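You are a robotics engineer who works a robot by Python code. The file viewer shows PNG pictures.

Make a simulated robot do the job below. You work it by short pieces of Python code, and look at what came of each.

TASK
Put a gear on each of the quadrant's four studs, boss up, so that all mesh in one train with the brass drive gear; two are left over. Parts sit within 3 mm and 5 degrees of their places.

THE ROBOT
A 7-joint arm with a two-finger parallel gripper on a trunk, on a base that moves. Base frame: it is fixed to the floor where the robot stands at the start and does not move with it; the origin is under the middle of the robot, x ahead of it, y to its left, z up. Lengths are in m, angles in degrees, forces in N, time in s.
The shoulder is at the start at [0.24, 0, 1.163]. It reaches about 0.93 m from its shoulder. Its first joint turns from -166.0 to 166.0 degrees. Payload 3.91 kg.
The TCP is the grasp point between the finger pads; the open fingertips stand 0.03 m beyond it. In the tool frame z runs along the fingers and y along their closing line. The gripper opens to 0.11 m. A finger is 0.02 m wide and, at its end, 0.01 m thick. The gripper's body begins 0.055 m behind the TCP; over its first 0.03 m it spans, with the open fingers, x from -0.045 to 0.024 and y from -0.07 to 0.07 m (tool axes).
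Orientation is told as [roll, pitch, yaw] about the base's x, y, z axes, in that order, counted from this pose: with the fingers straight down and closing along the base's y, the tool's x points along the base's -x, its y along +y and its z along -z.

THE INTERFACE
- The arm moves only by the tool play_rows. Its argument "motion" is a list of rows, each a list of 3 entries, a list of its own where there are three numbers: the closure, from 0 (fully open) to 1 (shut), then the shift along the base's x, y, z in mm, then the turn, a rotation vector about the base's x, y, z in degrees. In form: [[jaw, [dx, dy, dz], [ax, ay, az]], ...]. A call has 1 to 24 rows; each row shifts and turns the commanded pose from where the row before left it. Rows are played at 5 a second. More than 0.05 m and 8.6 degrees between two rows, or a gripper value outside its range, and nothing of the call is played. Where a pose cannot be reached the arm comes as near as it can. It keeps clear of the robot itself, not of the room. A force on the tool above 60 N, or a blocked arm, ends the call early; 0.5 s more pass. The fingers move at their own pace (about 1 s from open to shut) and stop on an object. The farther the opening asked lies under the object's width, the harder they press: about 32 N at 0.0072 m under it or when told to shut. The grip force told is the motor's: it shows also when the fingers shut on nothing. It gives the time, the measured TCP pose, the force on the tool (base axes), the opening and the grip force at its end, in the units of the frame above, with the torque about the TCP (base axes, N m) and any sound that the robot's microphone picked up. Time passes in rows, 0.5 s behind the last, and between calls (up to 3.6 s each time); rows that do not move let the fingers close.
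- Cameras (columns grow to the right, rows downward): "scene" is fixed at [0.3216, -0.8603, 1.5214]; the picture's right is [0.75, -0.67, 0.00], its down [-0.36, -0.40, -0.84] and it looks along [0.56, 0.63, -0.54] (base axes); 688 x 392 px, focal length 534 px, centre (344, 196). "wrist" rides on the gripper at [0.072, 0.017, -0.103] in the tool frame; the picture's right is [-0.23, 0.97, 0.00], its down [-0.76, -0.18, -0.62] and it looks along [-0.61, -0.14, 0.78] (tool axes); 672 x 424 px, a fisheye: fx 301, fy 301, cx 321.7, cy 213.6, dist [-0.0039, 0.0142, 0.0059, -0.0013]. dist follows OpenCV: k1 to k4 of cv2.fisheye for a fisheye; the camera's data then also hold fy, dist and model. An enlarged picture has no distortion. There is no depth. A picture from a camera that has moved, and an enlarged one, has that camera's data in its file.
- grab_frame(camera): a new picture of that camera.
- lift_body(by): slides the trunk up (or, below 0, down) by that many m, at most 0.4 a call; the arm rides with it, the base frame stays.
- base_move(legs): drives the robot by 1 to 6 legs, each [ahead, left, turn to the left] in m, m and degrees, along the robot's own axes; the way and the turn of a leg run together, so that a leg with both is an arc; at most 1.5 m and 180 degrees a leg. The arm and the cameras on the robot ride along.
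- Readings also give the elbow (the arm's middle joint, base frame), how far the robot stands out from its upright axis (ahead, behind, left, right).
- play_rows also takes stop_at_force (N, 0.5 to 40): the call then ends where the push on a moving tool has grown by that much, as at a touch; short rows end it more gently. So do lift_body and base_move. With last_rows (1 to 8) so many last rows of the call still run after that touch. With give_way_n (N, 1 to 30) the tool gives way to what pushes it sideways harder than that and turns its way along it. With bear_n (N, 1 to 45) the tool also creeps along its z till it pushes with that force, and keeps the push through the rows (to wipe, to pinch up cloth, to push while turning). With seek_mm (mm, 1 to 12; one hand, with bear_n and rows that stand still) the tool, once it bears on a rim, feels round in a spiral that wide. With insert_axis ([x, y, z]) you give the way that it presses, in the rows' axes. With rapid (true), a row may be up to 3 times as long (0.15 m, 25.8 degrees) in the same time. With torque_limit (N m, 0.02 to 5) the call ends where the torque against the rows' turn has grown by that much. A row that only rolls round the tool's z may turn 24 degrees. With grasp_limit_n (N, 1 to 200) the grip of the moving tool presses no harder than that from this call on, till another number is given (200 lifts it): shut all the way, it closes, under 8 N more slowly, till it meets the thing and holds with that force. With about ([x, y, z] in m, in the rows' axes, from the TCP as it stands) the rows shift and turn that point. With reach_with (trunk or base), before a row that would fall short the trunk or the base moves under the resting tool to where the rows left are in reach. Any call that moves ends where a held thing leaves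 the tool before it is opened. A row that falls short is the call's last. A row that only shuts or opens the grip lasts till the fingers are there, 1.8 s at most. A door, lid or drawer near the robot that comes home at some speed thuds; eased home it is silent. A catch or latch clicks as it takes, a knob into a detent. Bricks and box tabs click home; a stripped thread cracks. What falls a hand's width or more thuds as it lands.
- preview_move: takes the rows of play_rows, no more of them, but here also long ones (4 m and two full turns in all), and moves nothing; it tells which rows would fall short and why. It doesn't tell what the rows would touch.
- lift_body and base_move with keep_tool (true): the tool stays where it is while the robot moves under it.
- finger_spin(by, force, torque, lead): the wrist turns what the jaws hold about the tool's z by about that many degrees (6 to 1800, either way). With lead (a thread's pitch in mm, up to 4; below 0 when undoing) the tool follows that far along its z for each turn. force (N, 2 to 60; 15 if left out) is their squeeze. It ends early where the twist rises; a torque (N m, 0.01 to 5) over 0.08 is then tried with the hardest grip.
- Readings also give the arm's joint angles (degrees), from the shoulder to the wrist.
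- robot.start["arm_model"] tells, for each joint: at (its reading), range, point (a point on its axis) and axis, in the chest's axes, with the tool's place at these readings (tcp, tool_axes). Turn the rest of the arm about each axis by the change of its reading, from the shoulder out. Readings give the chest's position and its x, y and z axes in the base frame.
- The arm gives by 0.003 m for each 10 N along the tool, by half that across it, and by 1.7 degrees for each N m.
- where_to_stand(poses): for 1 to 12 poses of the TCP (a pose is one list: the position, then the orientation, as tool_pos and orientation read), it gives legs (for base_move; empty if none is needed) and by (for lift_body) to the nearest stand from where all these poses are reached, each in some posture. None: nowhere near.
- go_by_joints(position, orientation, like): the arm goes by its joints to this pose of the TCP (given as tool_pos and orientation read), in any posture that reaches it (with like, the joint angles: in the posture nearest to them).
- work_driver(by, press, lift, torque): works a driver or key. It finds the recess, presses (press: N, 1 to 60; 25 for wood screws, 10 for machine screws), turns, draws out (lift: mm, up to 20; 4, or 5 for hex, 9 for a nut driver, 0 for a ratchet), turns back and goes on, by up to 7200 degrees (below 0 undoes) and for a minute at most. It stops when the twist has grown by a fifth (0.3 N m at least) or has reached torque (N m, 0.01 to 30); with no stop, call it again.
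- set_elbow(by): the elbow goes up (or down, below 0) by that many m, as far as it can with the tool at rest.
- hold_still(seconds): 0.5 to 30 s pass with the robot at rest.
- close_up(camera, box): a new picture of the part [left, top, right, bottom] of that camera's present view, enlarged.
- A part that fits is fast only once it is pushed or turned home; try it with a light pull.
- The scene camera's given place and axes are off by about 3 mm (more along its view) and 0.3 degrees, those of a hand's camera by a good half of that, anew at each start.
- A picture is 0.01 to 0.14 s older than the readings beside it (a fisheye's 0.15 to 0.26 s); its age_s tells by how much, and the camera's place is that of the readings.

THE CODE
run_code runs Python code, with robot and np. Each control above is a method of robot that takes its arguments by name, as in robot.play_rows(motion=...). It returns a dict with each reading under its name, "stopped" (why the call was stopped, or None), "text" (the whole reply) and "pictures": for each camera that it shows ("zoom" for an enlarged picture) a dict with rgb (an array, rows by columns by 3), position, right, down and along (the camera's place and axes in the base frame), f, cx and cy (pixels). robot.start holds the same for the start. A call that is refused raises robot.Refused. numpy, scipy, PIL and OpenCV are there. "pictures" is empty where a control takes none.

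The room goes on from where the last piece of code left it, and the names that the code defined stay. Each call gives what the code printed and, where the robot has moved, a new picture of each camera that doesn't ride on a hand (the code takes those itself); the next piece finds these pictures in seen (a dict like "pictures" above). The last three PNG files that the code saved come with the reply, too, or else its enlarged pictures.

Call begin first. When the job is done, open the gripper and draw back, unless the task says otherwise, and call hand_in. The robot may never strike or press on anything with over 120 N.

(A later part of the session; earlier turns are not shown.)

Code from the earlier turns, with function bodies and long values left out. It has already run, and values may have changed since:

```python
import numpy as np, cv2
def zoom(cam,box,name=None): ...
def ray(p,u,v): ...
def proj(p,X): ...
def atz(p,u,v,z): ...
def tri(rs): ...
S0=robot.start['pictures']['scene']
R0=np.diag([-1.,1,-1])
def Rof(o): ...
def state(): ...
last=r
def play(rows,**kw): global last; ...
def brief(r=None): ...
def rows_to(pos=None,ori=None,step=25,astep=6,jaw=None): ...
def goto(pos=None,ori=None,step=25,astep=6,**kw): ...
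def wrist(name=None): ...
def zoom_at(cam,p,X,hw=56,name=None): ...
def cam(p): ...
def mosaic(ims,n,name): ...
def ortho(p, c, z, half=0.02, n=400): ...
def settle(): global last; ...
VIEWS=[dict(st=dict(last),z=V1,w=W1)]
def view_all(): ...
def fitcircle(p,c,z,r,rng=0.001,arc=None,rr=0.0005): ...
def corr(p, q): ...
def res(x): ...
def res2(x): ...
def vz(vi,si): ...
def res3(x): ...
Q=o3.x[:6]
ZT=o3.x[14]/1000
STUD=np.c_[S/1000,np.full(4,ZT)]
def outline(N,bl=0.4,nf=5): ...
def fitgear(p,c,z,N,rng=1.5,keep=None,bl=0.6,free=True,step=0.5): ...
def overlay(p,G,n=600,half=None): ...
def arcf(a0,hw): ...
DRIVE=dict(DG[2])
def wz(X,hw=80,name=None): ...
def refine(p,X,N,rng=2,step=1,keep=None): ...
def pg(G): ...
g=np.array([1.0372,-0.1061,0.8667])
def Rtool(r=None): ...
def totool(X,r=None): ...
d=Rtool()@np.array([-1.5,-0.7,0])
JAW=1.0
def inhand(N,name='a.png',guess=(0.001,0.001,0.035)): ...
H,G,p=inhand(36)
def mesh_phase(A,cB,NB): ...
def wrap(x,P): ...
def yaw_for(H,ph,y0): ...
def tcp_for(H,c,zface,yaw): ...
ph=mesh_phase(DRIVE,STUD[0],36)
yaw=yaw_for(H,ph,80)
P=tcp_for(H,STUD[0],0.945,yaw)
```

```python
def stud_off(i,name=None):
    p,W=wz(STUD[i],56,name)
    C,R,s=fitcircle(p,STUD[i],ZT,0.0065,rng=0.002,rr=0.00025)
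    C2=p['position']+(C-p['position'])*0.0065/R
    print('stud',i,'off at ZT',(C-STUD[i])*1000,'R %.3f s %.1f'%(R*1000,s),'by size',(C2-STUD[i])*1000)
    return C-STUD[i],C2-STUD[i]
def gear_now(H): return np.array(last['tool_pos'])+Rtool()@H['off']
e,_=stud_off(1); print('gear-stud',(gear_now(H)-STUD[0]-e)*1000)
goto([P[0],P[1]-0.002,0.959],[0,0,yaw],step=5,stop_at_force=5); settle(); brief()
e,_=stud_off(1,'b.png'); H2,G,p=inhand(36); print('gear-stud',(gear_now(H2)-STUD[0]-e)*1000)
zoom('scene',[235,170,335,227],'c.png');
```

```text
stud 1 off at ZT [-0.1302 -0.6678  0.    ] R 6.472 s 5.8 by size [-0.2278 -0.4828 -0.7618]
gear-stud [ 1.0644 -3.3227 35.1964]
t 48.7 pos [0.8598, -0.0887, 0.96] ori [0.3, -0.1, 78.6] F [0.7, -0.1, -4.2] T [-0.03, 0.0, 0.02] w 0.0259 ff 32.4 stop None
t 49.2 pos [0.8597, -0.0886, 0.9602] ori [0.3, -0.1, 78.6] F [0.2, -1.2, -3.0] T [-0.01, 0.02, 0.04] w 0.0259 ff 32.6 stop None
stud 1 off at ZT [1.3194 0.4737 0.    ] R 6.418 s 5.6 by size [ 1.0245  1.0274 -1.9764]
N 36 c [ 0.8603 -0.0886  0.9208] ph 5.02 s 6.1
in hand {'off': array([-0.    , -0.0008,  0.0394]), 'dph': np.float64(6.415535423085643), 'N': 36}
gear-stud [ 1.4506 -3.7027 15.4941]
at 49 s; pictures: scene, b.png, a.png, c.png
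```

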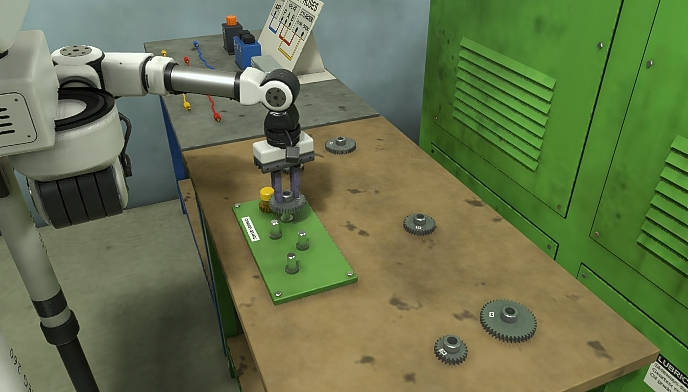

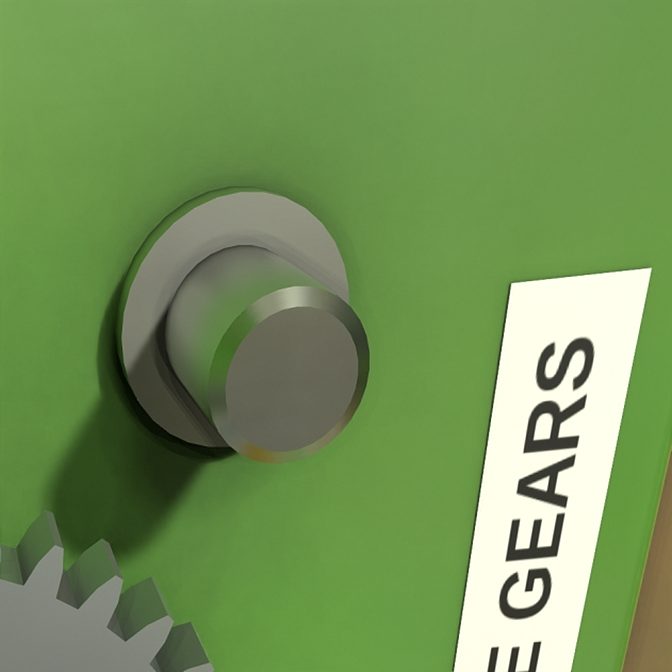

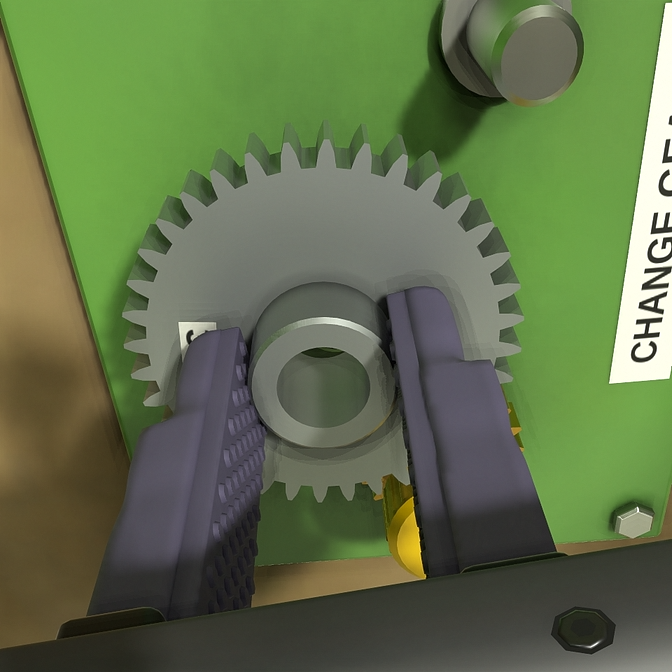

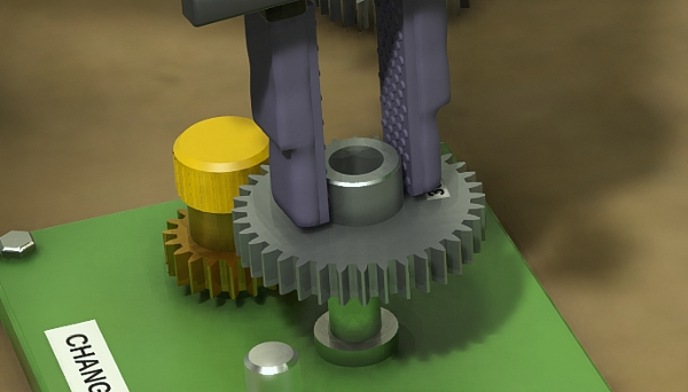

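```python
for v in VIEWS:
    r=v['st'];w=v['w']
    M=np.stack([w['right'],w['down'],w['along']],1)
    print(totool(w['position'],r)*1000, (Rtool(r).T@M)[:,2], (Rtool(r).T@M)[:,0])
for k in range(4):
    settle(); w=wrist(); M=np.stack([w['right'],w['down'],w['along']],1)
    print(last['tool_pos'],last['orientation'],w['position'],totool(w['position'])*1000,(Rtool().T@M)[:,2])
print(Q)
def incam(p,X): return (X-p['position'])@np.stack([p['right'],p['down'],p['along']],1)
print(incam(p,G['c']))
```

```text
[  71.9376   15.953  -103.0436] [-0.6065 -0.1416  0.7824] [-0.2293  0.9733 -0.0017]
[  72.8748   15.9615 -102.4273] [-0.6061 -0.1429  0.7825] [-0.2263  0.9739  0.0026]
[  72.3872   16.2777 -103.39  ] [-0.609  -0.1381  0.7811] [-0.2262  0.974  -0.004 ]
[  71.2516   16.0767 -102.4966] [-0.6077 -0.1419  0.7814] [-0.2262  0.9741  0.001 ]
[  71.3383   16.379  -102.1191] [-0.6045 -0.1405  0.7842] [-0.2272  0.9739 -0.0006]
[  72.9271   16.2139 -105.0169] [-0.6058 -0.141   0.783 ] [-0.2261  0.9741  0.0005]
[  74.6769   16.73   -104.7809] [-0.6077 -0.1399  0.7817] [-0.2261  0.9741 -0.0015]
[  73.7309   17.975  -104.2688] [-0.6071 -0.1414  0.782 ] [-0.2303  0.9731 -0.003 ]
[0.8597, -0.0886, 0.9602] [0.3, -0.1, 78.6] [ 0.8298 -0.1569  1.061 ] [  72.6864   16.3383 -100.8429] [-0.6089 -0.142   0.7804]
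[0.8597, -0.0886, 0.9602] [0.3, -0.1, 78.6] [ 0.8298 -0.1569  1.061 ] [  72.6864   16.3383 -100.8429] [-0.6088 -0.142   0.7805]
[0.8597, -0.0886, 0.9602] [0.3, -0.1, 78.6] [ 0.8298 -0.1569  1.061 ] [  72.6864   16.3383 -100.8429] [-0.6088 -0.142   0.7805]
[0.8597, -0.0886, 0.9602] [0.3, -0.1, 78.6] [ 0.8298 -0.1569  1.061 ] [  72.6864   16.3383 -100.8429] [-0.6089 -0.142   0.7805]
[-2.0278 -1.6415 -1.2218  0.0467  0.0088 -0.1718]
[ 0.0019 -0.0277  0.1573]
at 51 s; pictures: scene
```

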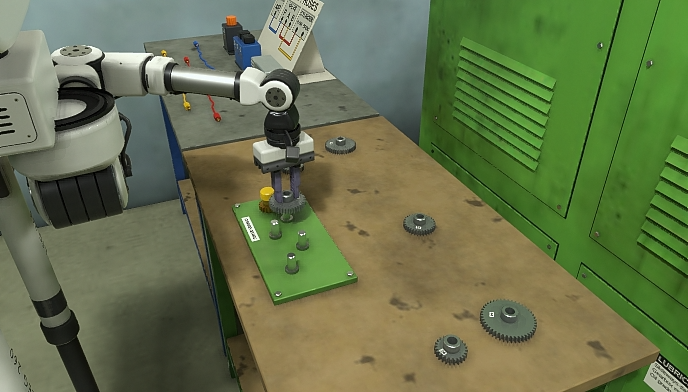

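```python
def nudge(d,rz=0,**kw):
    play([[JAW,d,[0,0,rz]],[JAW,[0,0,0],[0,0,0]]],**kw); settle(); brief()
def rel(N,si,refs):
    es=[stud_off(i) for i in refs]; e=np.mean([0.3*a+0.7*b for a,b in es],0)
    H2,G,p=inhand(N); d=(G['c']-STUD[si]-e)*1000; print('gear-stud',d); return d,G,p
nudge([-1.7,4.0,-1.5])
d,G,p=rel(36,0,[1]); print(ph)
zoom('scene',[235,170,335,227],'c.png');
```

```text
t 52.4 pos [0.8572, -0.0832, 0.9581] ori [0.3, -0.1, 78.6] F [0.5, 0.0, -4.2] T [0.02, -0.01, -0.01] w 0.0259 ff 31.5 stop None
stud 1 off at ZT [-0.0445  0.2574  0.    ] R 6.477 s 5.5 by size [-0.1224  0.3976 -0.5532]
N 36 c [ 0.8576 -0.0847  0.9204] ph 5.01 s 6.0
in hand {'off': array([ 0.0015, -0.0009,  0.0377]), 'dph': np.float64(6.4065673458016335), 'N': 36}
gear-stud [ 0.2003  0.2825 15.462 ]
5.002449805914289
at 52 s; pictures: scene, a.png, c.png
```

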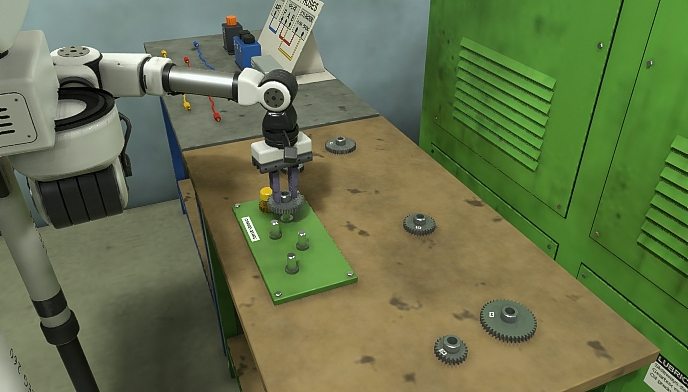

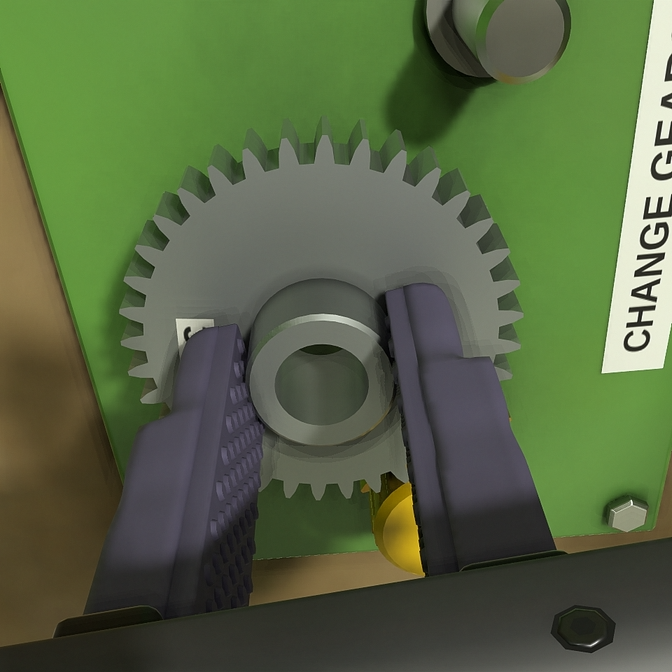

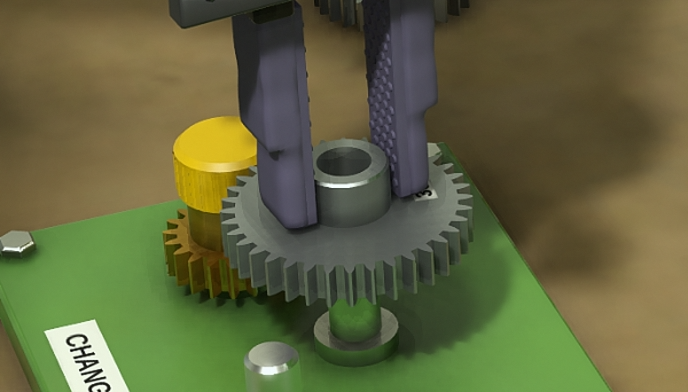

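```python
r=play([[JAW,[-0.15,-0.2,-2],[0,0,0]]]+[[JAW,[0,0,-2],[0,0,0]]]*7,stop_at_force=7); brief(); settle(); brief()
d,G,p=rel(36,0,[1])
zoom('scene',[235,170,335,227],'c.png');
```

```text
t 54.4 pos [0.8577, -0.0841, 0.9409] ori [0.3, -0.1, 78.6] F [-0.4, -0.3, -4.1] T [0.04, 0.01, 0.0] w 0.0259 ff 32.4 stop None
t 54.9 pos [0.8577, -0.0841, 0.9411] ori [0.3, -0.1, 78.6] F [0.8, 0.3, -4.5] T [-0.01, -0.01, 0.02] w 0.0259 ff 31.6 stop None
stud 1 off at ZT [0.1206 0.7004 0.    ] R 6.454 s 5.9 by size [-0.0365  0.9855 -0.992 ]
N 36 c [ 0.8575 -0.0844  0.9029] ph 5.03 s 5.6
in hand {'off': array([ 0.0004, -0.0001,  0.0382]), 'dph': np.float64(6.433948051856717), 'N': 36}
gear-stud [-0.0314  0.0581 -1.7101]
at 55 s; pictures: scene, a.png, c.png
```

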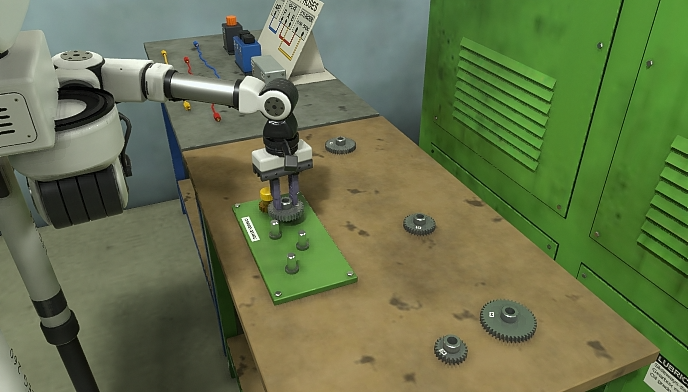

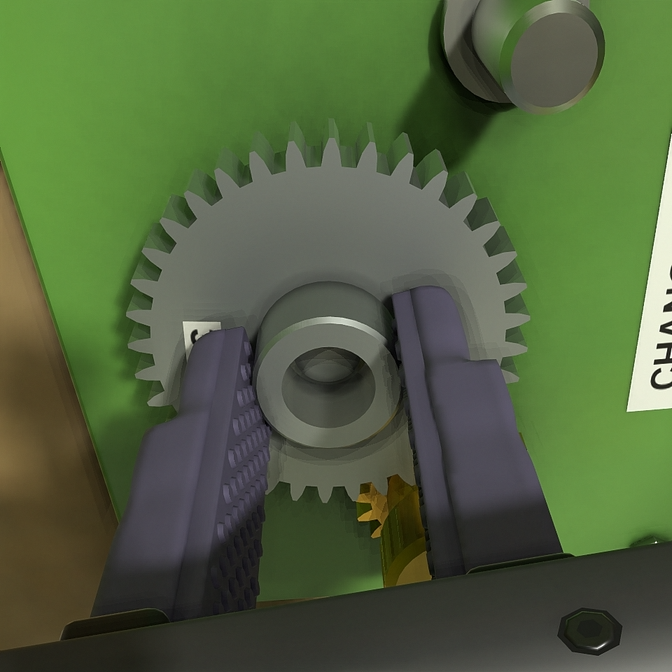

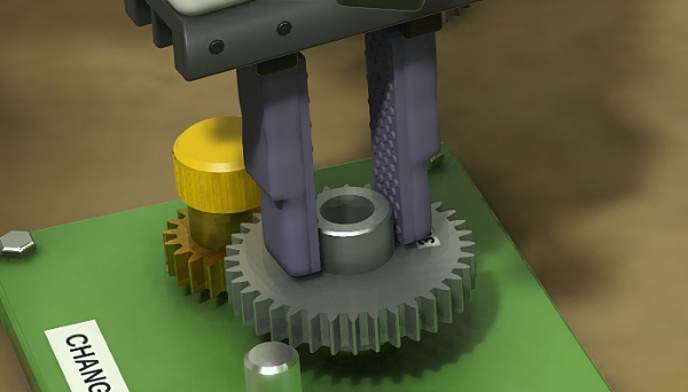

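```python
r=play([[JAW,[0,0,-2],[0,0,0]]]*7+[[JAW,[0,0,-1],[0,0,0]]]*6,stop_at_force=7); brief(); settle(); brief()
d,G,p=rel(36,0,[1])
zoom('scene',[235,170,335,227],'c.png');
```

```text
t 58.2 pos [0.8571, -0.0834, 0.9237] ori [0.2, -0.1, 78.6] F [-0.7, 0.0, -2.2] T [0.02, -0.01, 0.0] w 0.0259 ff 32.0 stop stopped in row 13: the force on the tool changed by as much as was asked; the commanded pose now lies on the row's line, as far along as the tool got
t 58.8 pos [0.8572, -0.0834, 0.9237] ori [0.3, -0.1, 78.6] F [0.3, 0.3, -1.9] T [-0.01, -0.01, 0.01] w 0.0259 ff 32.4 stop None
stud 1 off at ZT [ 0.7566 -1.8019  0.    ] R 6.403 s 5.9 by size [ 0.4333 -1.2064 -1.8346]
N 36 c [ 0.8578 -0.0867  0.886 ] ph 4.94 s 6.2
in hand {'off': array([ 0.0032, -0.0014,  0.0377]), 'dph': np.float64(6.341812391532287), 'N': 36}
gear-stud [ -0.244    0.0257 -18.0756]
at 59 s; pictures: scene, a.png, c.png
```

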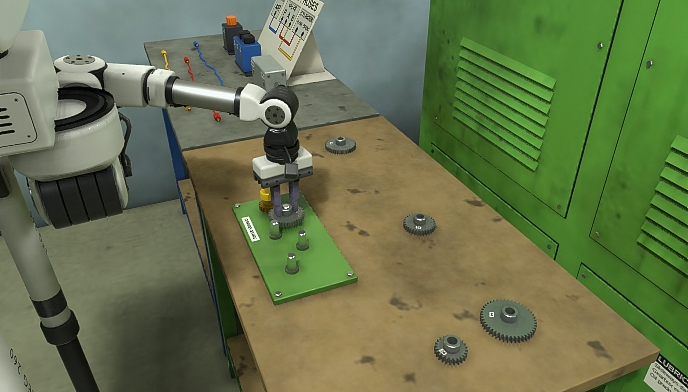

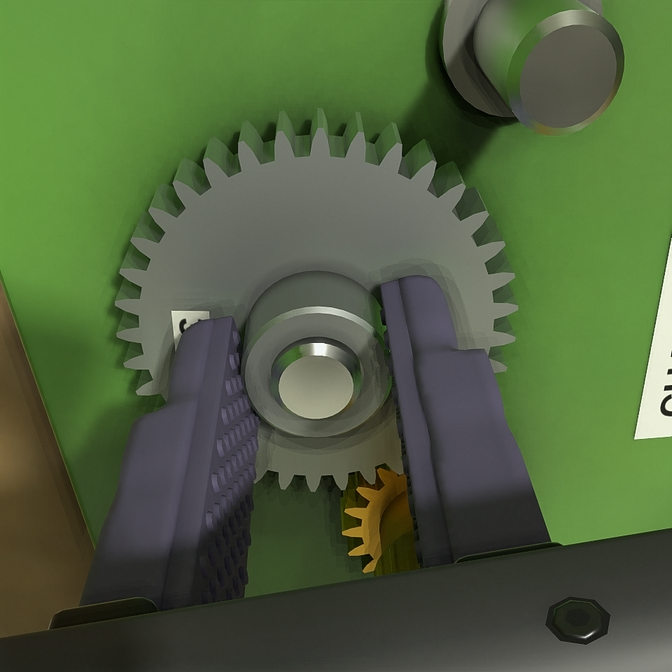

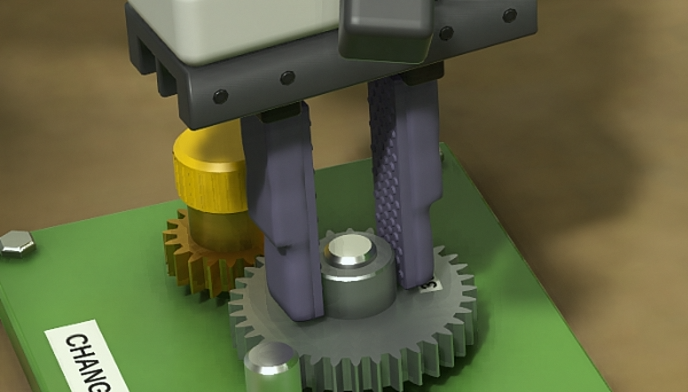

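```python
JAW=0.62
play([[JAW,[0,0,0],[0,0,0]]]*2); brief()
play([[JAW,[0,0,8],[0,0,0]]]*2+[[JAW,[0,0,18],[0,0,0]]]*3); brief()
JAW=0.0
goto([0.86,-0.04,0.99],[0,0,80]); settle()
ZF=ZT-0.018
p,W=wz(STUD[0]+[0,0.015,-0.018],110,'a.png'); G1=refine(p,[STUD[0][0],STUD[0][1],ZF],36,keep=arcf(270,140)); pg(G1)
d=p['position'][:2]-DRIVE['c'][:2]
Gd=refine(p,DRIVE['c'],20,keep=arcf(np.degrees(np.arctan2(d[1],d[0])),85)); pg(Gd)
g24=atz(corr(VIEWS[4]['w'],Q),107,254,0.872); print(g24, atz(S0,451,347,0.867),atz(S0,508,319,0.867),atz(S0,355,195,0.867),atz(S0,292,164,0.867))
```

```text
t 59.8 pos [0.8572, -0.0834, 0.9237] ori [0.3, -0.1, 78.6] F [1.1, 0.7, -0.3] T [-0.02, 0.0, 0.01] w 0.0418 ff 0.1 stop None
t 61.1 pos [0.8563, -0.0857, 0.9943] ori [0.2, -0.1, 78.6] F [0.3, 0.7, -0.4] T [0.0, 0.0, 0.0] w 0.0418 ff 0.0 stop None
t 62.1 pos [0.8618, -0.0379, 0.9909] ori [-0.2, 0.2, 80.0] F [-0.5, 0.1, 0.1] T [-0.04, 0.0, -0.01] w 0.1098 ff 0.0 stop None
N 36 c [ 0.8569 -0.0838  0.8866] ph 4.99 s 7.8
N 20 c [ 0.8513 -0.0282  0.8866] ph 17.22 s 5.6
[ 0.8388 -0.5239  0.872 ] [ 0.8382 -0.5363  0.867 ] [ 0.9576 -0.5616  0.867 ] [ 1.0309 -0.1045  0.867 ] [1.0119 0.1091 0.867 ]
at 63 s; pictures: scene, a.png
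```

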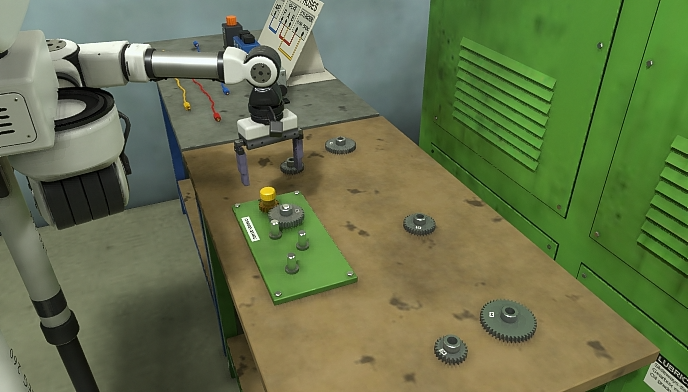

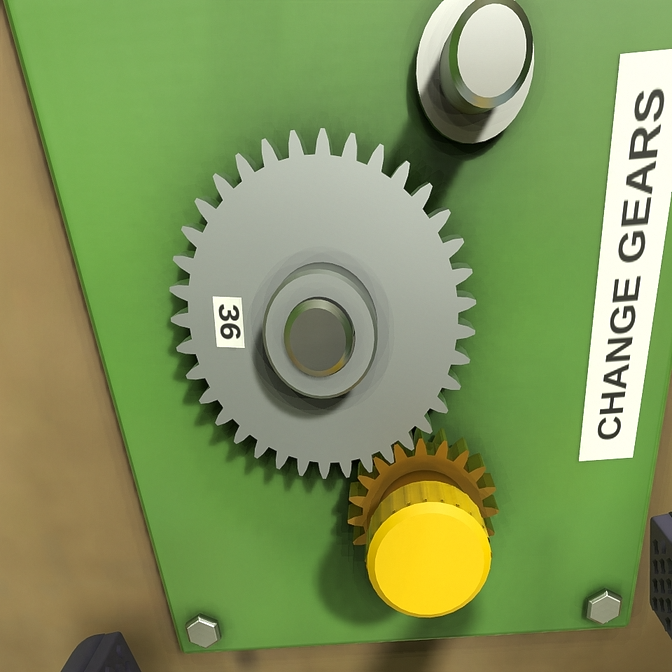

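```python
PLACED=[dict(N=36,c=np.r_[STUD[0][:2],ZF],ph=G1['ph'])]
def approach(N,g,yaw,name='a.png'):
    global JAW
    JAW=0.5
    goto([g[0],g[1],0.995],[0,0,yaw],step=35)
    goto([g[0],g[1],0.945],[0,0,yaw],step=15); settle()
    p,W=wz(g,60+N*1.4,name)
    C,R,s=fitcircle(p,g,0.8827,0.00825,rng=0.008,rr=0.0)
    print('bore',C,R,s)
    G=refine(p,[C[0],C[1],0.8667],N,keep=arcf(yaw+180,75) if N>30 else None); pg(G)
    return G,p
G,p=approach(24,np.array([0.843,-0.538,0.867]),75); print(last['joint angles'],last['elbow'])
mosaic([overlay(p,G)],1,'b.png')
```

```text
t 66.2 pos [0.8425, -0.5368, 0.9912] ori [0.4, -0.3, 75.2] F [0.8, 0.3, 0.7] T [-0.02, -0.02, -0.05] w 0.055 ff 0.0 stop None
t 67.4 pos [0.8442, -0.5394, 0.9463] ori [0.0, 0.4, 74.6] F [-0.6, -0.1, 0.2] T [-0.03, 0.0, 0.03] w 0.055 ff 0.0 stop None
bore [ 0.8412 -0.5391  0.8827] 0.008194650812272136 7.923638952930963
N 24 c [ 0.8415 -0.5386  0.8663] ph 7.42 s 5.8
[-25.0, 95.3, 96.6, 99.7, 85.7, 82.2, 12.0] [0.8305, -0.1773, 1.1981]
at 68 s; pictures: scene, a.png, b.png
```

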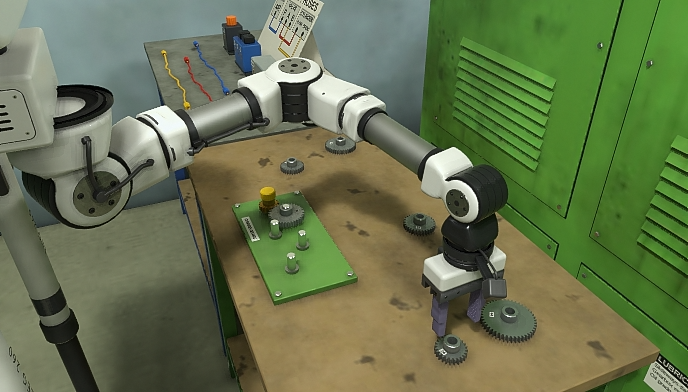

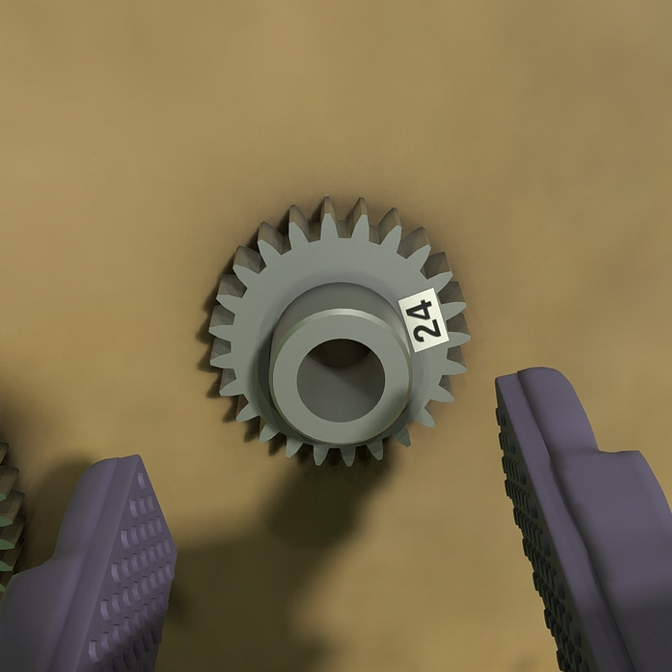

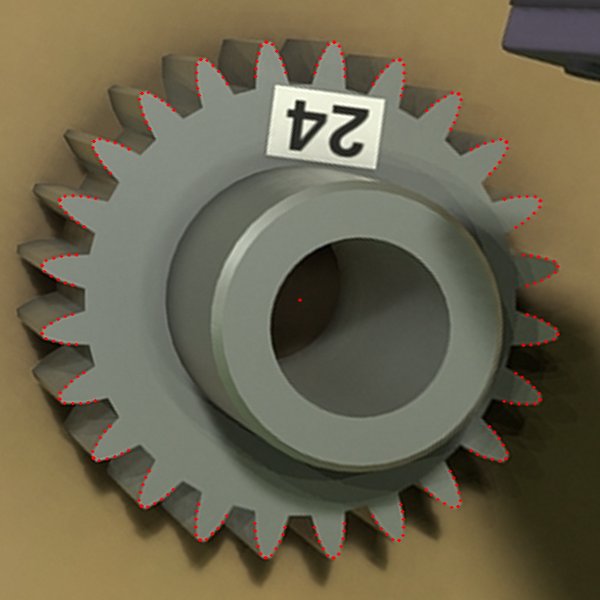

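```python
HC=np.array([0.0019,-0.0277,0.1573])
def Mof(p): return np.stack([p['right'],p['down'],p['along']],1)
def handpt(p): return p['position']+Mof(p)@HC
def keepf():
    yaw=last['orientation'][2]
    return lambda a:(np.abs((a-(yaw+180)+180)%360-180)<65)|(np.abs((a-yaw+180)%360-180)<25)
def lower_round(N,G,p):
    d=(G['c']-handpt(p))*1000; print('move',d)
    dz=d[2]+5
    n=int(np.ceil(abs(dz)/8))
    play([[JAW,[d[0],d[1],0],[0,0,0]]]+[[JAW,[0,0,dz/n],[0,0,0]]]*n,stop_at_force=6); settle(); brief()
    p,W=wz(G['c'],60+N*1.4,'a.png'); G=refine(p,G['c'],N,keep=keepf(),rng=3); pg(G)
    d=(G['c']-handpt(p))*1000; print('left',d); return G,p,d
G,p,d=lower_round(24,G,p)
```

```text
move [ -2.9411   0.983  -44.5098]
t 71.3 pos [0.8417, -0.539, 0.9071] ori [0.0, 0.4, 74.6] F [-0.2, 0.9, 0.8] T [0.01, -0.01, 0.01] w 0.055 ff 0.0 stop None
N 24 c [ 0.8413 -0.5388  0.8677] ph 7.53 s 5.7
left [ 0.0896  0.2765 -3.6005]
at 71 s; pictures: scene, a.png
```

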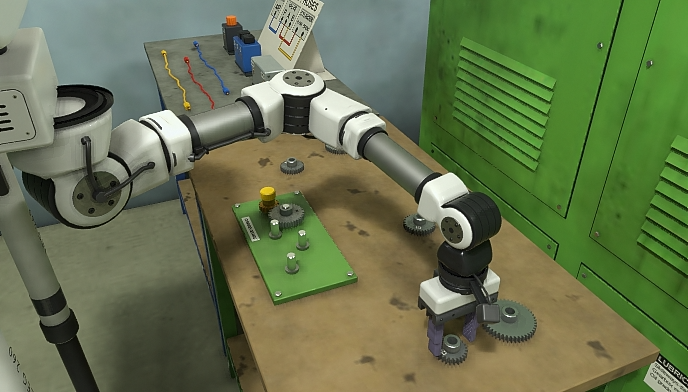

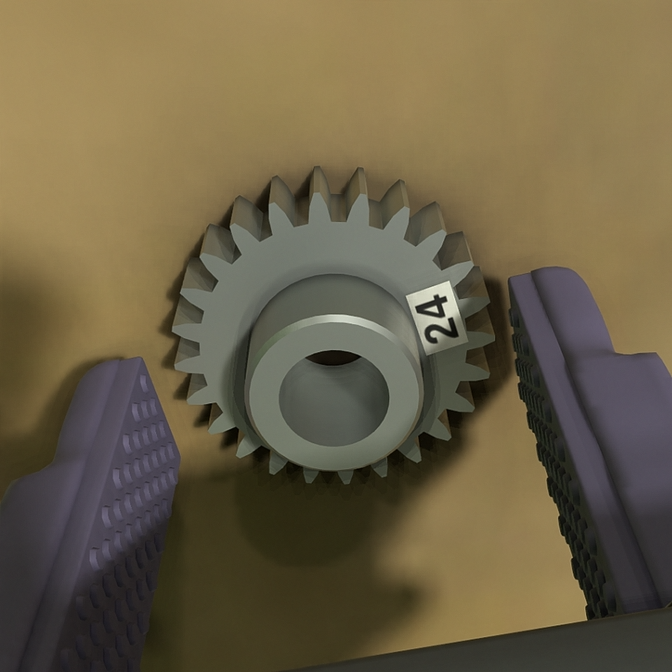

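```python
def grip_lift(d,N):
    global JAW
    play([[JAW,d,[0,0,0]],[JAW,[0,0,0],[0,0,0]]]); 
    play([[0.68,[0,0,0],[0,0,0]]]); brief()
    JAW=1.0
    play([[JAW,[0,0,0],[0,0,0]]]*3); brief()
    play([[JAW,[0,0,4],[0,0,0]]]*2+[[JAW,[0,0,14],[0,0,0]]]*6); settle(); brief()
    H,G,p=inhand(N,guess=(0.001,0,0.0375)); print('incam',incam(p,G['c'])); return H,G,p
H,G,p=grip_lift(d+[0,0,-0.6],24)
H['off']=np.array([0.001,0,0.0377])
ph=mesh_phase(PLACED[0],STUD[1],24); yaw=yaw_for(H,ph,72); print(ph,yaw)
P=tcp_for(H,STUD[1],0.945,yaw); print(P)
if last['grip_width']>0.02 and G['s']>3:
    goto([P[0],P[1],0.995],[0,0,yaw],step=25)
    goto([P[0],P[1],0.964],[0,0,yaw],step=8); settle(); brief()
    W=wrist('b.png')
    d,G,p=rel(24,1,[2])
```

```text
t 72.8 pos [0.841, -0.5372, 0.9042] ori [0.0, 0.4, 74.6] F [0.4, -0.4, -0.9] T [0.0, -0.01, -0.02] w 0.035 ff 0.1 stop None
t 74.0 pos [0.8411, -0.5372, 0.9042] ori [-0.1, 0.4, 74.6] F [-0.1, -0.7, 0.4] T [-0.03, -0.02, -0.02] w 0.0261 ff 31.5 stop None
t 76.5 pos [0.8401, -0.5383, 0.9961] ori [0.0, 0.4, 74.6] F [0.7, -0.1, -1.2] T [-0.02, 0.02, 0.01] w 0.0261 ff 32.3 stop None
N 24 c [ 0.8394 -0.5394  0.9588] ph 7.71 s 5.5
in hand {'off': array([0.001 , 0.0003, 0.0373]), 'dph': np.float64(8.110736637548584), 'N': 24}
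incam [ 0.0019 -0.0276  0.157 ]
2.9434155081758036 69.83267887062722
[ 0.8066 -0.1154  0.9827]
t 81.1 pos [0.8064, -0.1141, 0.9947] ori [-0.4, -0.1, 69.9] F [-0.5, -0.6, -1.0] T [0.02, 0.02, 0.02] w 0.0261 ff 32.3 stop None
t 82.4 pos [0.8072, -0.1149, 0.9649] ori [0.2, 0.2, 69.9] F [0.1, -0.7, -1.2] T [-0.04, -0.01, -0.04] w 0.0261 ff 32.4 stop None
t 82.9 pos [0.8073, -0.115, 0.9643] ori [0.2, 0.2, 69.9] F [0.2, 0.0, -1.3] T [0.02, -0.01, 0.01] w 0.0261 ff 31.9 stop None
stud 2 off at ZT [0.345  0.7545 0.    ] R 6.436 s 5.7 by size [ 0.9191  0.7608 -1.5963]
N 24 c [ 0.8068 -0.117   0.9267] ph 2.83 s 4.6
in hand {'off': array([ 0.0019, -0.0003,  0.0376]), 'dph': np.float64(7.928858128967704), 'N': 24}
gear-stud [-0.2385 -1.3354 22.482 ]
at 83 s; pictures: scene, b.png, a.png
```

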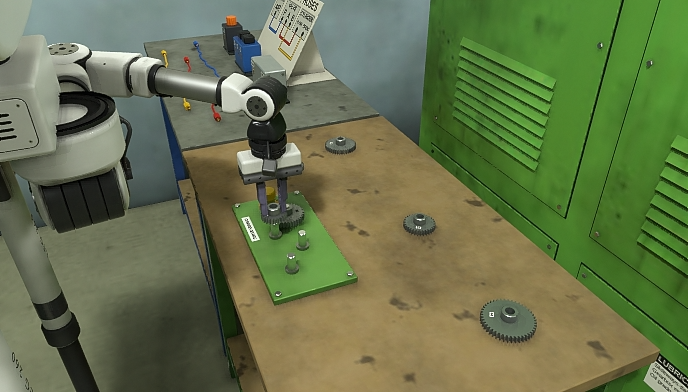

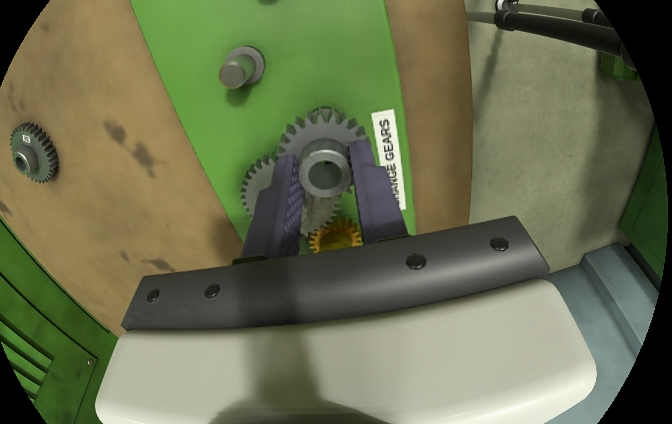

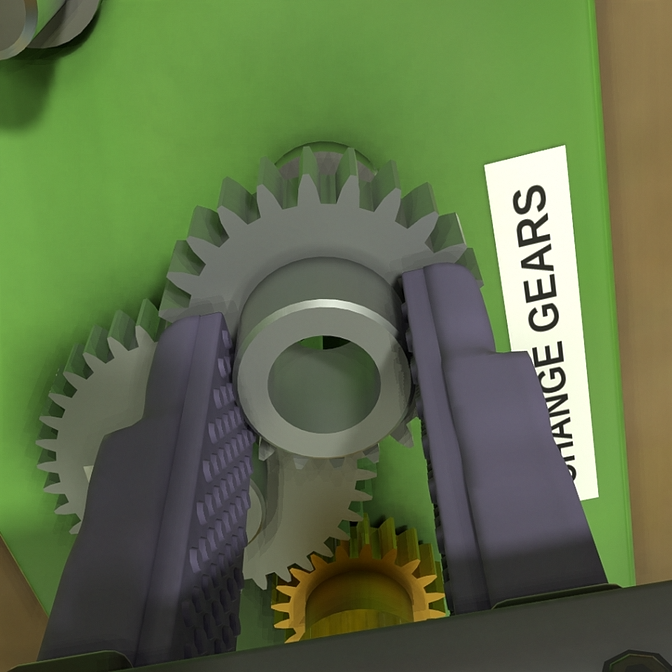

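```python
nudge([-d[0],-d[1],-6.5],wrap(ph-G['ph'],15))
d,G,p=rel(24,1,[2])
if np.hypot(d[0],d[1])<1.0:
    r=play([[JAW,[-d[0],-d[1],-1],[0,0,0]]]+[[JAW,[0,0,-2],[0,0,0]]]*7,stop_at_force=7); brief(); settle(); brief()
    d,G,p=rel(24,1,[2])
zoom('scene',[230,185,330,242],'c.png');
```

```text
t 83.9 pos [0.8056, -0.1142, 0.9575] ori [0.2, 0.2, 69.9] F [-0.3, 0.1, -1.5] T [0.05, -0.03, 0.01] w 0.0261 ff 32.0 stop None
stud 2 off at ZT [-0.1959  0.8882  0.    ] R 6.459 s 5.4 by size [ 0.1802  0.8778 -1.0016]
N 24 c [ 0.8059 -0.1147  0.9212] ph 2.80 s 4.6
in hand {'off': array([ 0.0002, -0.0006,  0.0363]), 'dph': np.float64(7.900097280959386), 'N': 24}
gear-stud [-0.3951  0.8064 16.6216]
t 85.9 pos [0.8064, -0.1154, 0.9435] ori [0.4, 0.2, 69.9] F [-3.0, 1.4, -1.5] T [0.09, 0.09, -0.01] w 0.0261 ff 32.2 stop None
t 86.4 pos [0.8064, -0.1154, 0.9434] ori [0.5, 0.2, 69.9] F [-2.3, 1.7, -1.1] T [0.08, 0.08, -0.03] w 0.0261 ff 32.4 stop None
stud 2 off at ZT [0.1253 0.3745 0.    ] R 6.501 s 5.9 by size [0.1185 0.3745 0.0166]
N 24 c [ 0.8064 -0.1162  0.9062] ph 2.89 s 4.6
in hand {'off': array([ 0.0006, -0.0006,  0.0372]), 'dph': np.float64(7.994527799362359), 'N': 24}
gear-stud [-0.013  -0.1624  0.9029]
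at 86 s; pictures: scene, a.png, c.png
```

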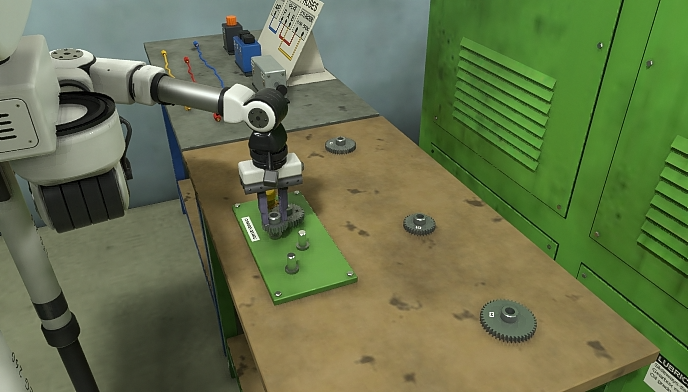

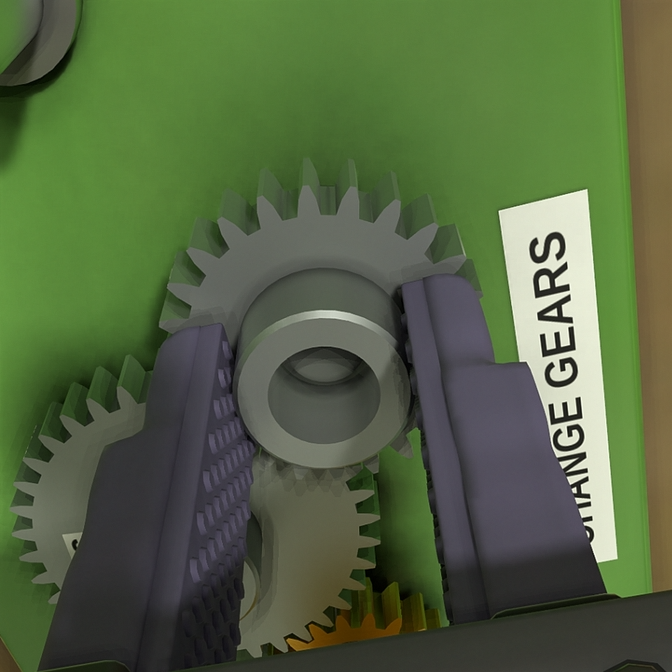

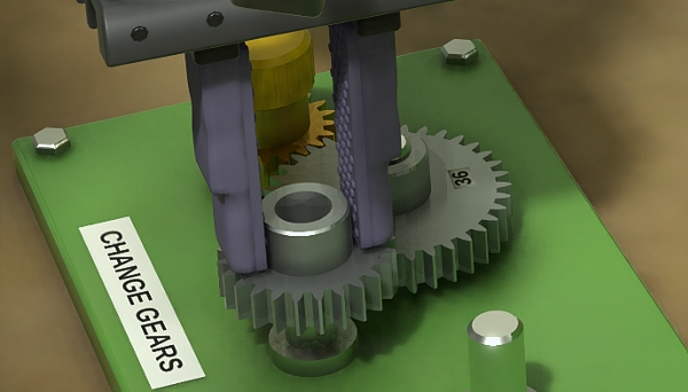

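```python
r=play([[JAW,[-0.45,0.3,-2],[0,0,0]]]+[[JAW,[0,0,-2],[0,0,0]]]*7+[[JAW,[0,0,-1],[0,0,0]]]*7,stop_at_force=7); brief(); settle(); brief()
d,G,p=rel(24,1,[2])
zoom('scene',[230,185,330,242],'c.png');
```

```text
t 89.8 pos [0.8071, -0.1149, 0.924] ori [0.2, 0.3, 70.0] F [-0.1, -0.7, -0.1] T [0.01, 0.0, 0.05] w 0.0261 ff 32.7 stop stopped in row 14: the force on the tool changed by as much as was asked; the commanded pose now lies on the row's line, as far along as the tool got
t 90.3 pos [0.8071, -0.1149, 0.924] ori [0.2, 0.3, 70.0] F [-0.1, 0.3, -0.5] T [0.03, -0.05, 0.0] w 0.0261 ff 31.3 stop None
stud 2 off at ZT [-0.3055  0.4775  0.    ] R 6.439 s 6.4 by size [ 0.2466  0.4696 -1.1602]
N 24 c [ 0.8065 -0.1161  0.8868] ph 2.81 s 5.7
in hand {'off': array([ 0.0011, -0.    ,  0.0372]), 'dph': np.float64(7.8141482779301725), 'N': 24}
gear-stud [  0.1954  -0.1991 -17.6641]
at 90 s; pictures: scene, a.png, c.png
```

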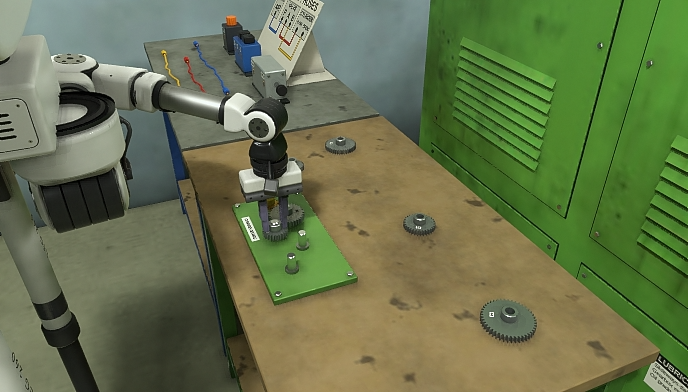

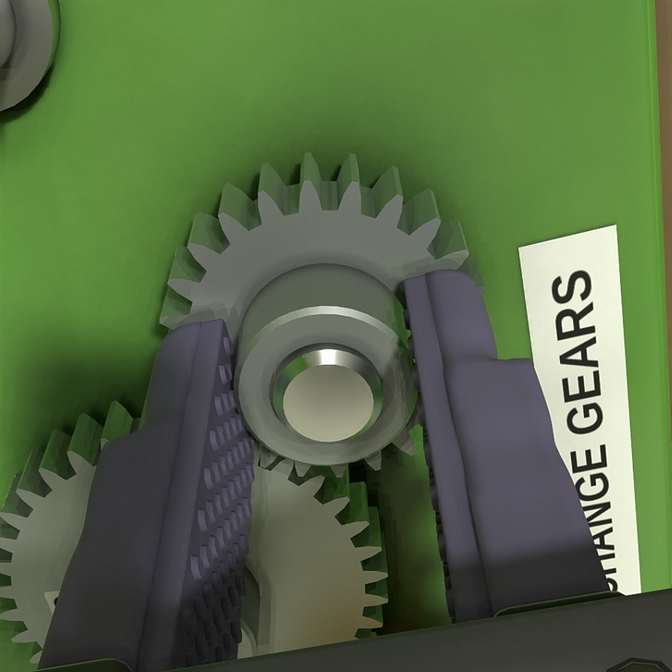

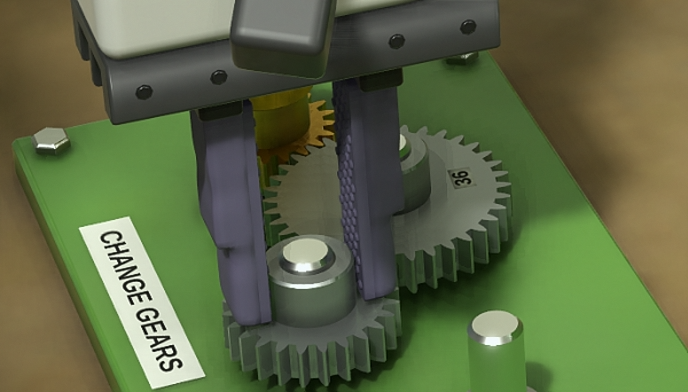

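```python
def release_check(si,N,name='b.png'):
    global JAW
    JAW=0.62
    play([[JAW,[0,0,0],[0,0,0]]]*2); brief()
    play([[JAW,[0,0,8],[0,0,0]]]*2+[[JAW,[0,0,18],[0,0,0]]]*3); brief()
    JAW=0.0
    goto([STUD[si][0]+0.015,STUD[si][1]+0.04,0.995],[0,0,75]); settle()
    c=np.r_[STUD[si][:2],ZF]
    p,W=wz(c,130,name); G=refine(p,c,N); pg(G)
    Gp=refine(p,PLACED[-1]['c'],PLACED[-1]['N']); pg(Gp)
    PLACED.append(dict(N=N,c=c,ph=G['ph']))
release_check(1,24)
G,p=approach(44,np.array([0.9605,-0.564,0.867]),75); print(last['joint angles'],last['elbow'])
```

```text
t 91.2 pos [0.8071, -0.1149, 0.924] ori [0.2, 0.3, 70.0] F [0.0, -0.2, 0.5] T [-0.03, 0.0, -0.04] w 0.0423 ff 0.0 stop None
t 92.6 pos [0.805, -0.1122, 0.9956] ori [0.2, 0.3, 70.0] F [-0.2, -0.4, 0.3] T [-0.02, -0.01, 0.0] w 0.0423 ff 0.1 stop None
t 93.8 pos [0.8238, -0.0777, 0.9918] ori [0.0, -0.2, 75.2] F [0.6, 1.3, -0.2] T [-0.01, -0.01, 0.03] w 0.1101 ff 0.1 stop None
N 24 c [ 0.8061 -0.1159  0.8866] ph 2.97 s 7.1
N 36 c [ 0.8571 -0.0844  0.886 ] ph 5.06 s 5.5
t 97.8 pos [0.9597, -0.566, 0.9956] ori [0.0, -0.3, 74.9] F [0.4, -0.4, -0.1] T [0.01, 0.01, -0.01] w 0.0546 ff 0.1 stop None
t 98.9 pos [0.9613, -0.5622, 0.9466] ori [0.1, 0.1, 74.9] F [-0.7, -0.6, -0.3] T [0.01, 0.0, 0.02] w 0.0546 ff 0.1 stop None
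bore [ 0.9632 -0.5632  0.8827] 0.008210419489287829 7.2561482101206805
N 44 c [ 0.9632 -0.5629  0.8671] ph 1.81 s 6.5
[-17.2, 94.1, 97.0, 72.3, 83.7, 84.5, 31.5] [0.8268, -0.2249, 1.1854]
at 99 s; pictures: scene, b.png, a.png
```

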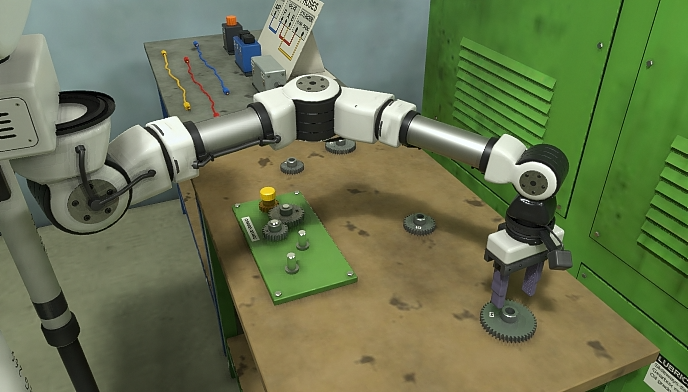

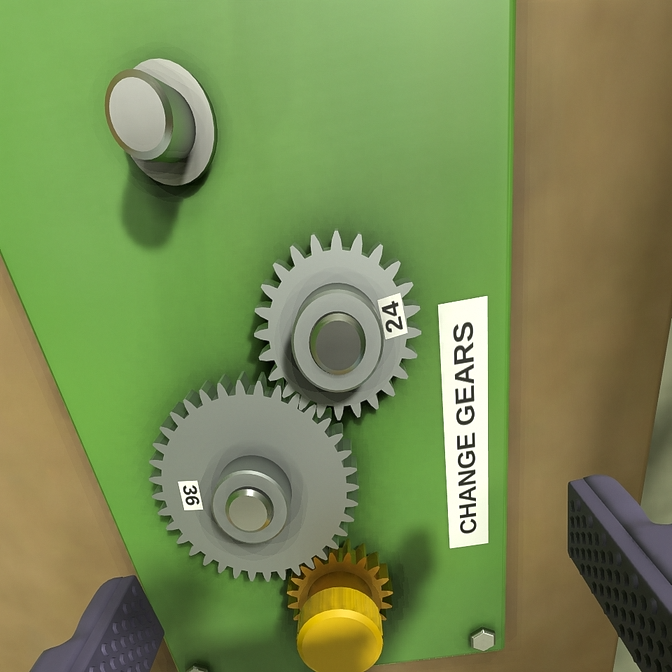

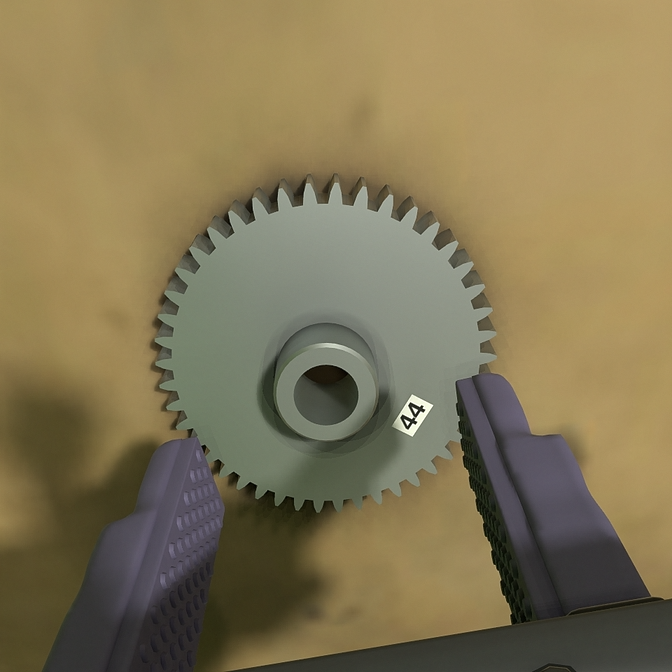

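```python
G,p,d=lower_round(44,G,p)
assert np.hypot(d[0],d[1])<2.5 and -7<d[2]<-2 and G['s']>3
H,G,p=grip_lift(d+[0,0,-0.3],44)
H['off']=np.array([0.001,0,0.0377])
ph=mesh_phase(PLACED[1],STUD[2],44); yaw=yaw_for(H,ph,75); print(ph,yaw)
P=tcp_for(H,STUD[2],0.945,yaw); print(P)
if last['grip_width']>0.02 and G['s']>3:
    goto([P[0],P[1],0.995],[0,0,yaw],step=20)
    goto([P[0],P[1],0.962],[0,0,yaw],step=8); settle(); brief()
    W=wrist('b.png')
    d,G,p=rel(44,2,[3]); print(incam(p,G['c']))
```

```text
move [  2.0787   1.1222 -42.5011]
t 102.1 pos [0.9637, -0.5616, 0.9091] ori [0.1, 0.1, 74.9] F [0.9, 0.4, 1.2] T [-0.01, 0.0, -0.06] w 0.0546 ff 0.1 stop None
N 44 c [ 0.9645 -0.5621  0.8674] ph 1.80 s 5.2
left [-0.1435  0.3883 -4.864 ]
t 103.7 pos [0.9626, -0.5611, 0.9038] ori [0.1, 0.2, 74.9] F [-0.8, 0.3, 0.3] T [0.01, -0.02, -0.01] w 0.0358 ff 0.0 stop None
t 104.9 pos [0.9636, -0.5618, 0.9047] ori [0.1, 0.2, 74.9] F [0.2, -0.9, 0.1] T [-0.02, -0.03, 0.04] w 0.0263 ff 31.9 stop None
t 107.4 pos [0.9625, -0.5631, 0.9945] ori [0.2, 0.1, 74.9] F [0.3, 0.0, -5.5] T [0.02, 0.02, -0.01] w 0.0262 ff 31.8 stop None
N 44 c [ 0.9627 -0.5645  0.957 ] ph 1.45 s 3.7
in hand {'off': array([ 0.0013, -0.0007,  0.0375]), 'dph': np.float64(0.18554978843830305), 'N': 44}
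incam [ 0.002  -0.0271  0.1574]
2.8906321156457597 76.3414459635711
[ 0.8254 -0.1807  0.9827]
t 112.1 pos [0.826, -0.1803, 0.993] ori [0.0, 0.3, 76.3] F [0.6, -0.3, -6.1] T [0.04, 0.0, 0.0] w 0.0262 ff 32.8 stop None
t 113.3 pos [0.8253, -0.1787, 0.9632] ori [-0.3, -0.2, 76.3] F [-1.2, 0.2, -5.6] T [0.01, -0.01, 0.0] w 0.0262 ff 32.4 stop None
t 113.8 pos [0.8265, -0.1795, 0.9629] ori [-0.3, -0.2, 76.3] F [-0.1, 0.5, -5.2] T [-0.01, 0.01, 0.0] w 0.0262 ff 31.5 stop None
stud 3 off at ZT [-0.1805  2.2044  0.    ] R 6.455 s 7.7 by size [-0.3583  2.3904 -1.1323]
N 44 c [ 0.826  -0.1786  0.9267] ph 2.91 s 3.9
in hand {'off': array([-0.0006,  0.0009,  0.0362]), 'dph': np.float64(0.2447634728344159), 'N': 44}
gear-stud [ 1.1739  0.6827 22.2108]
[ 0.002  -0.0272  0.1573]
at 114 s; pictures: scene, b.png, a.png
```

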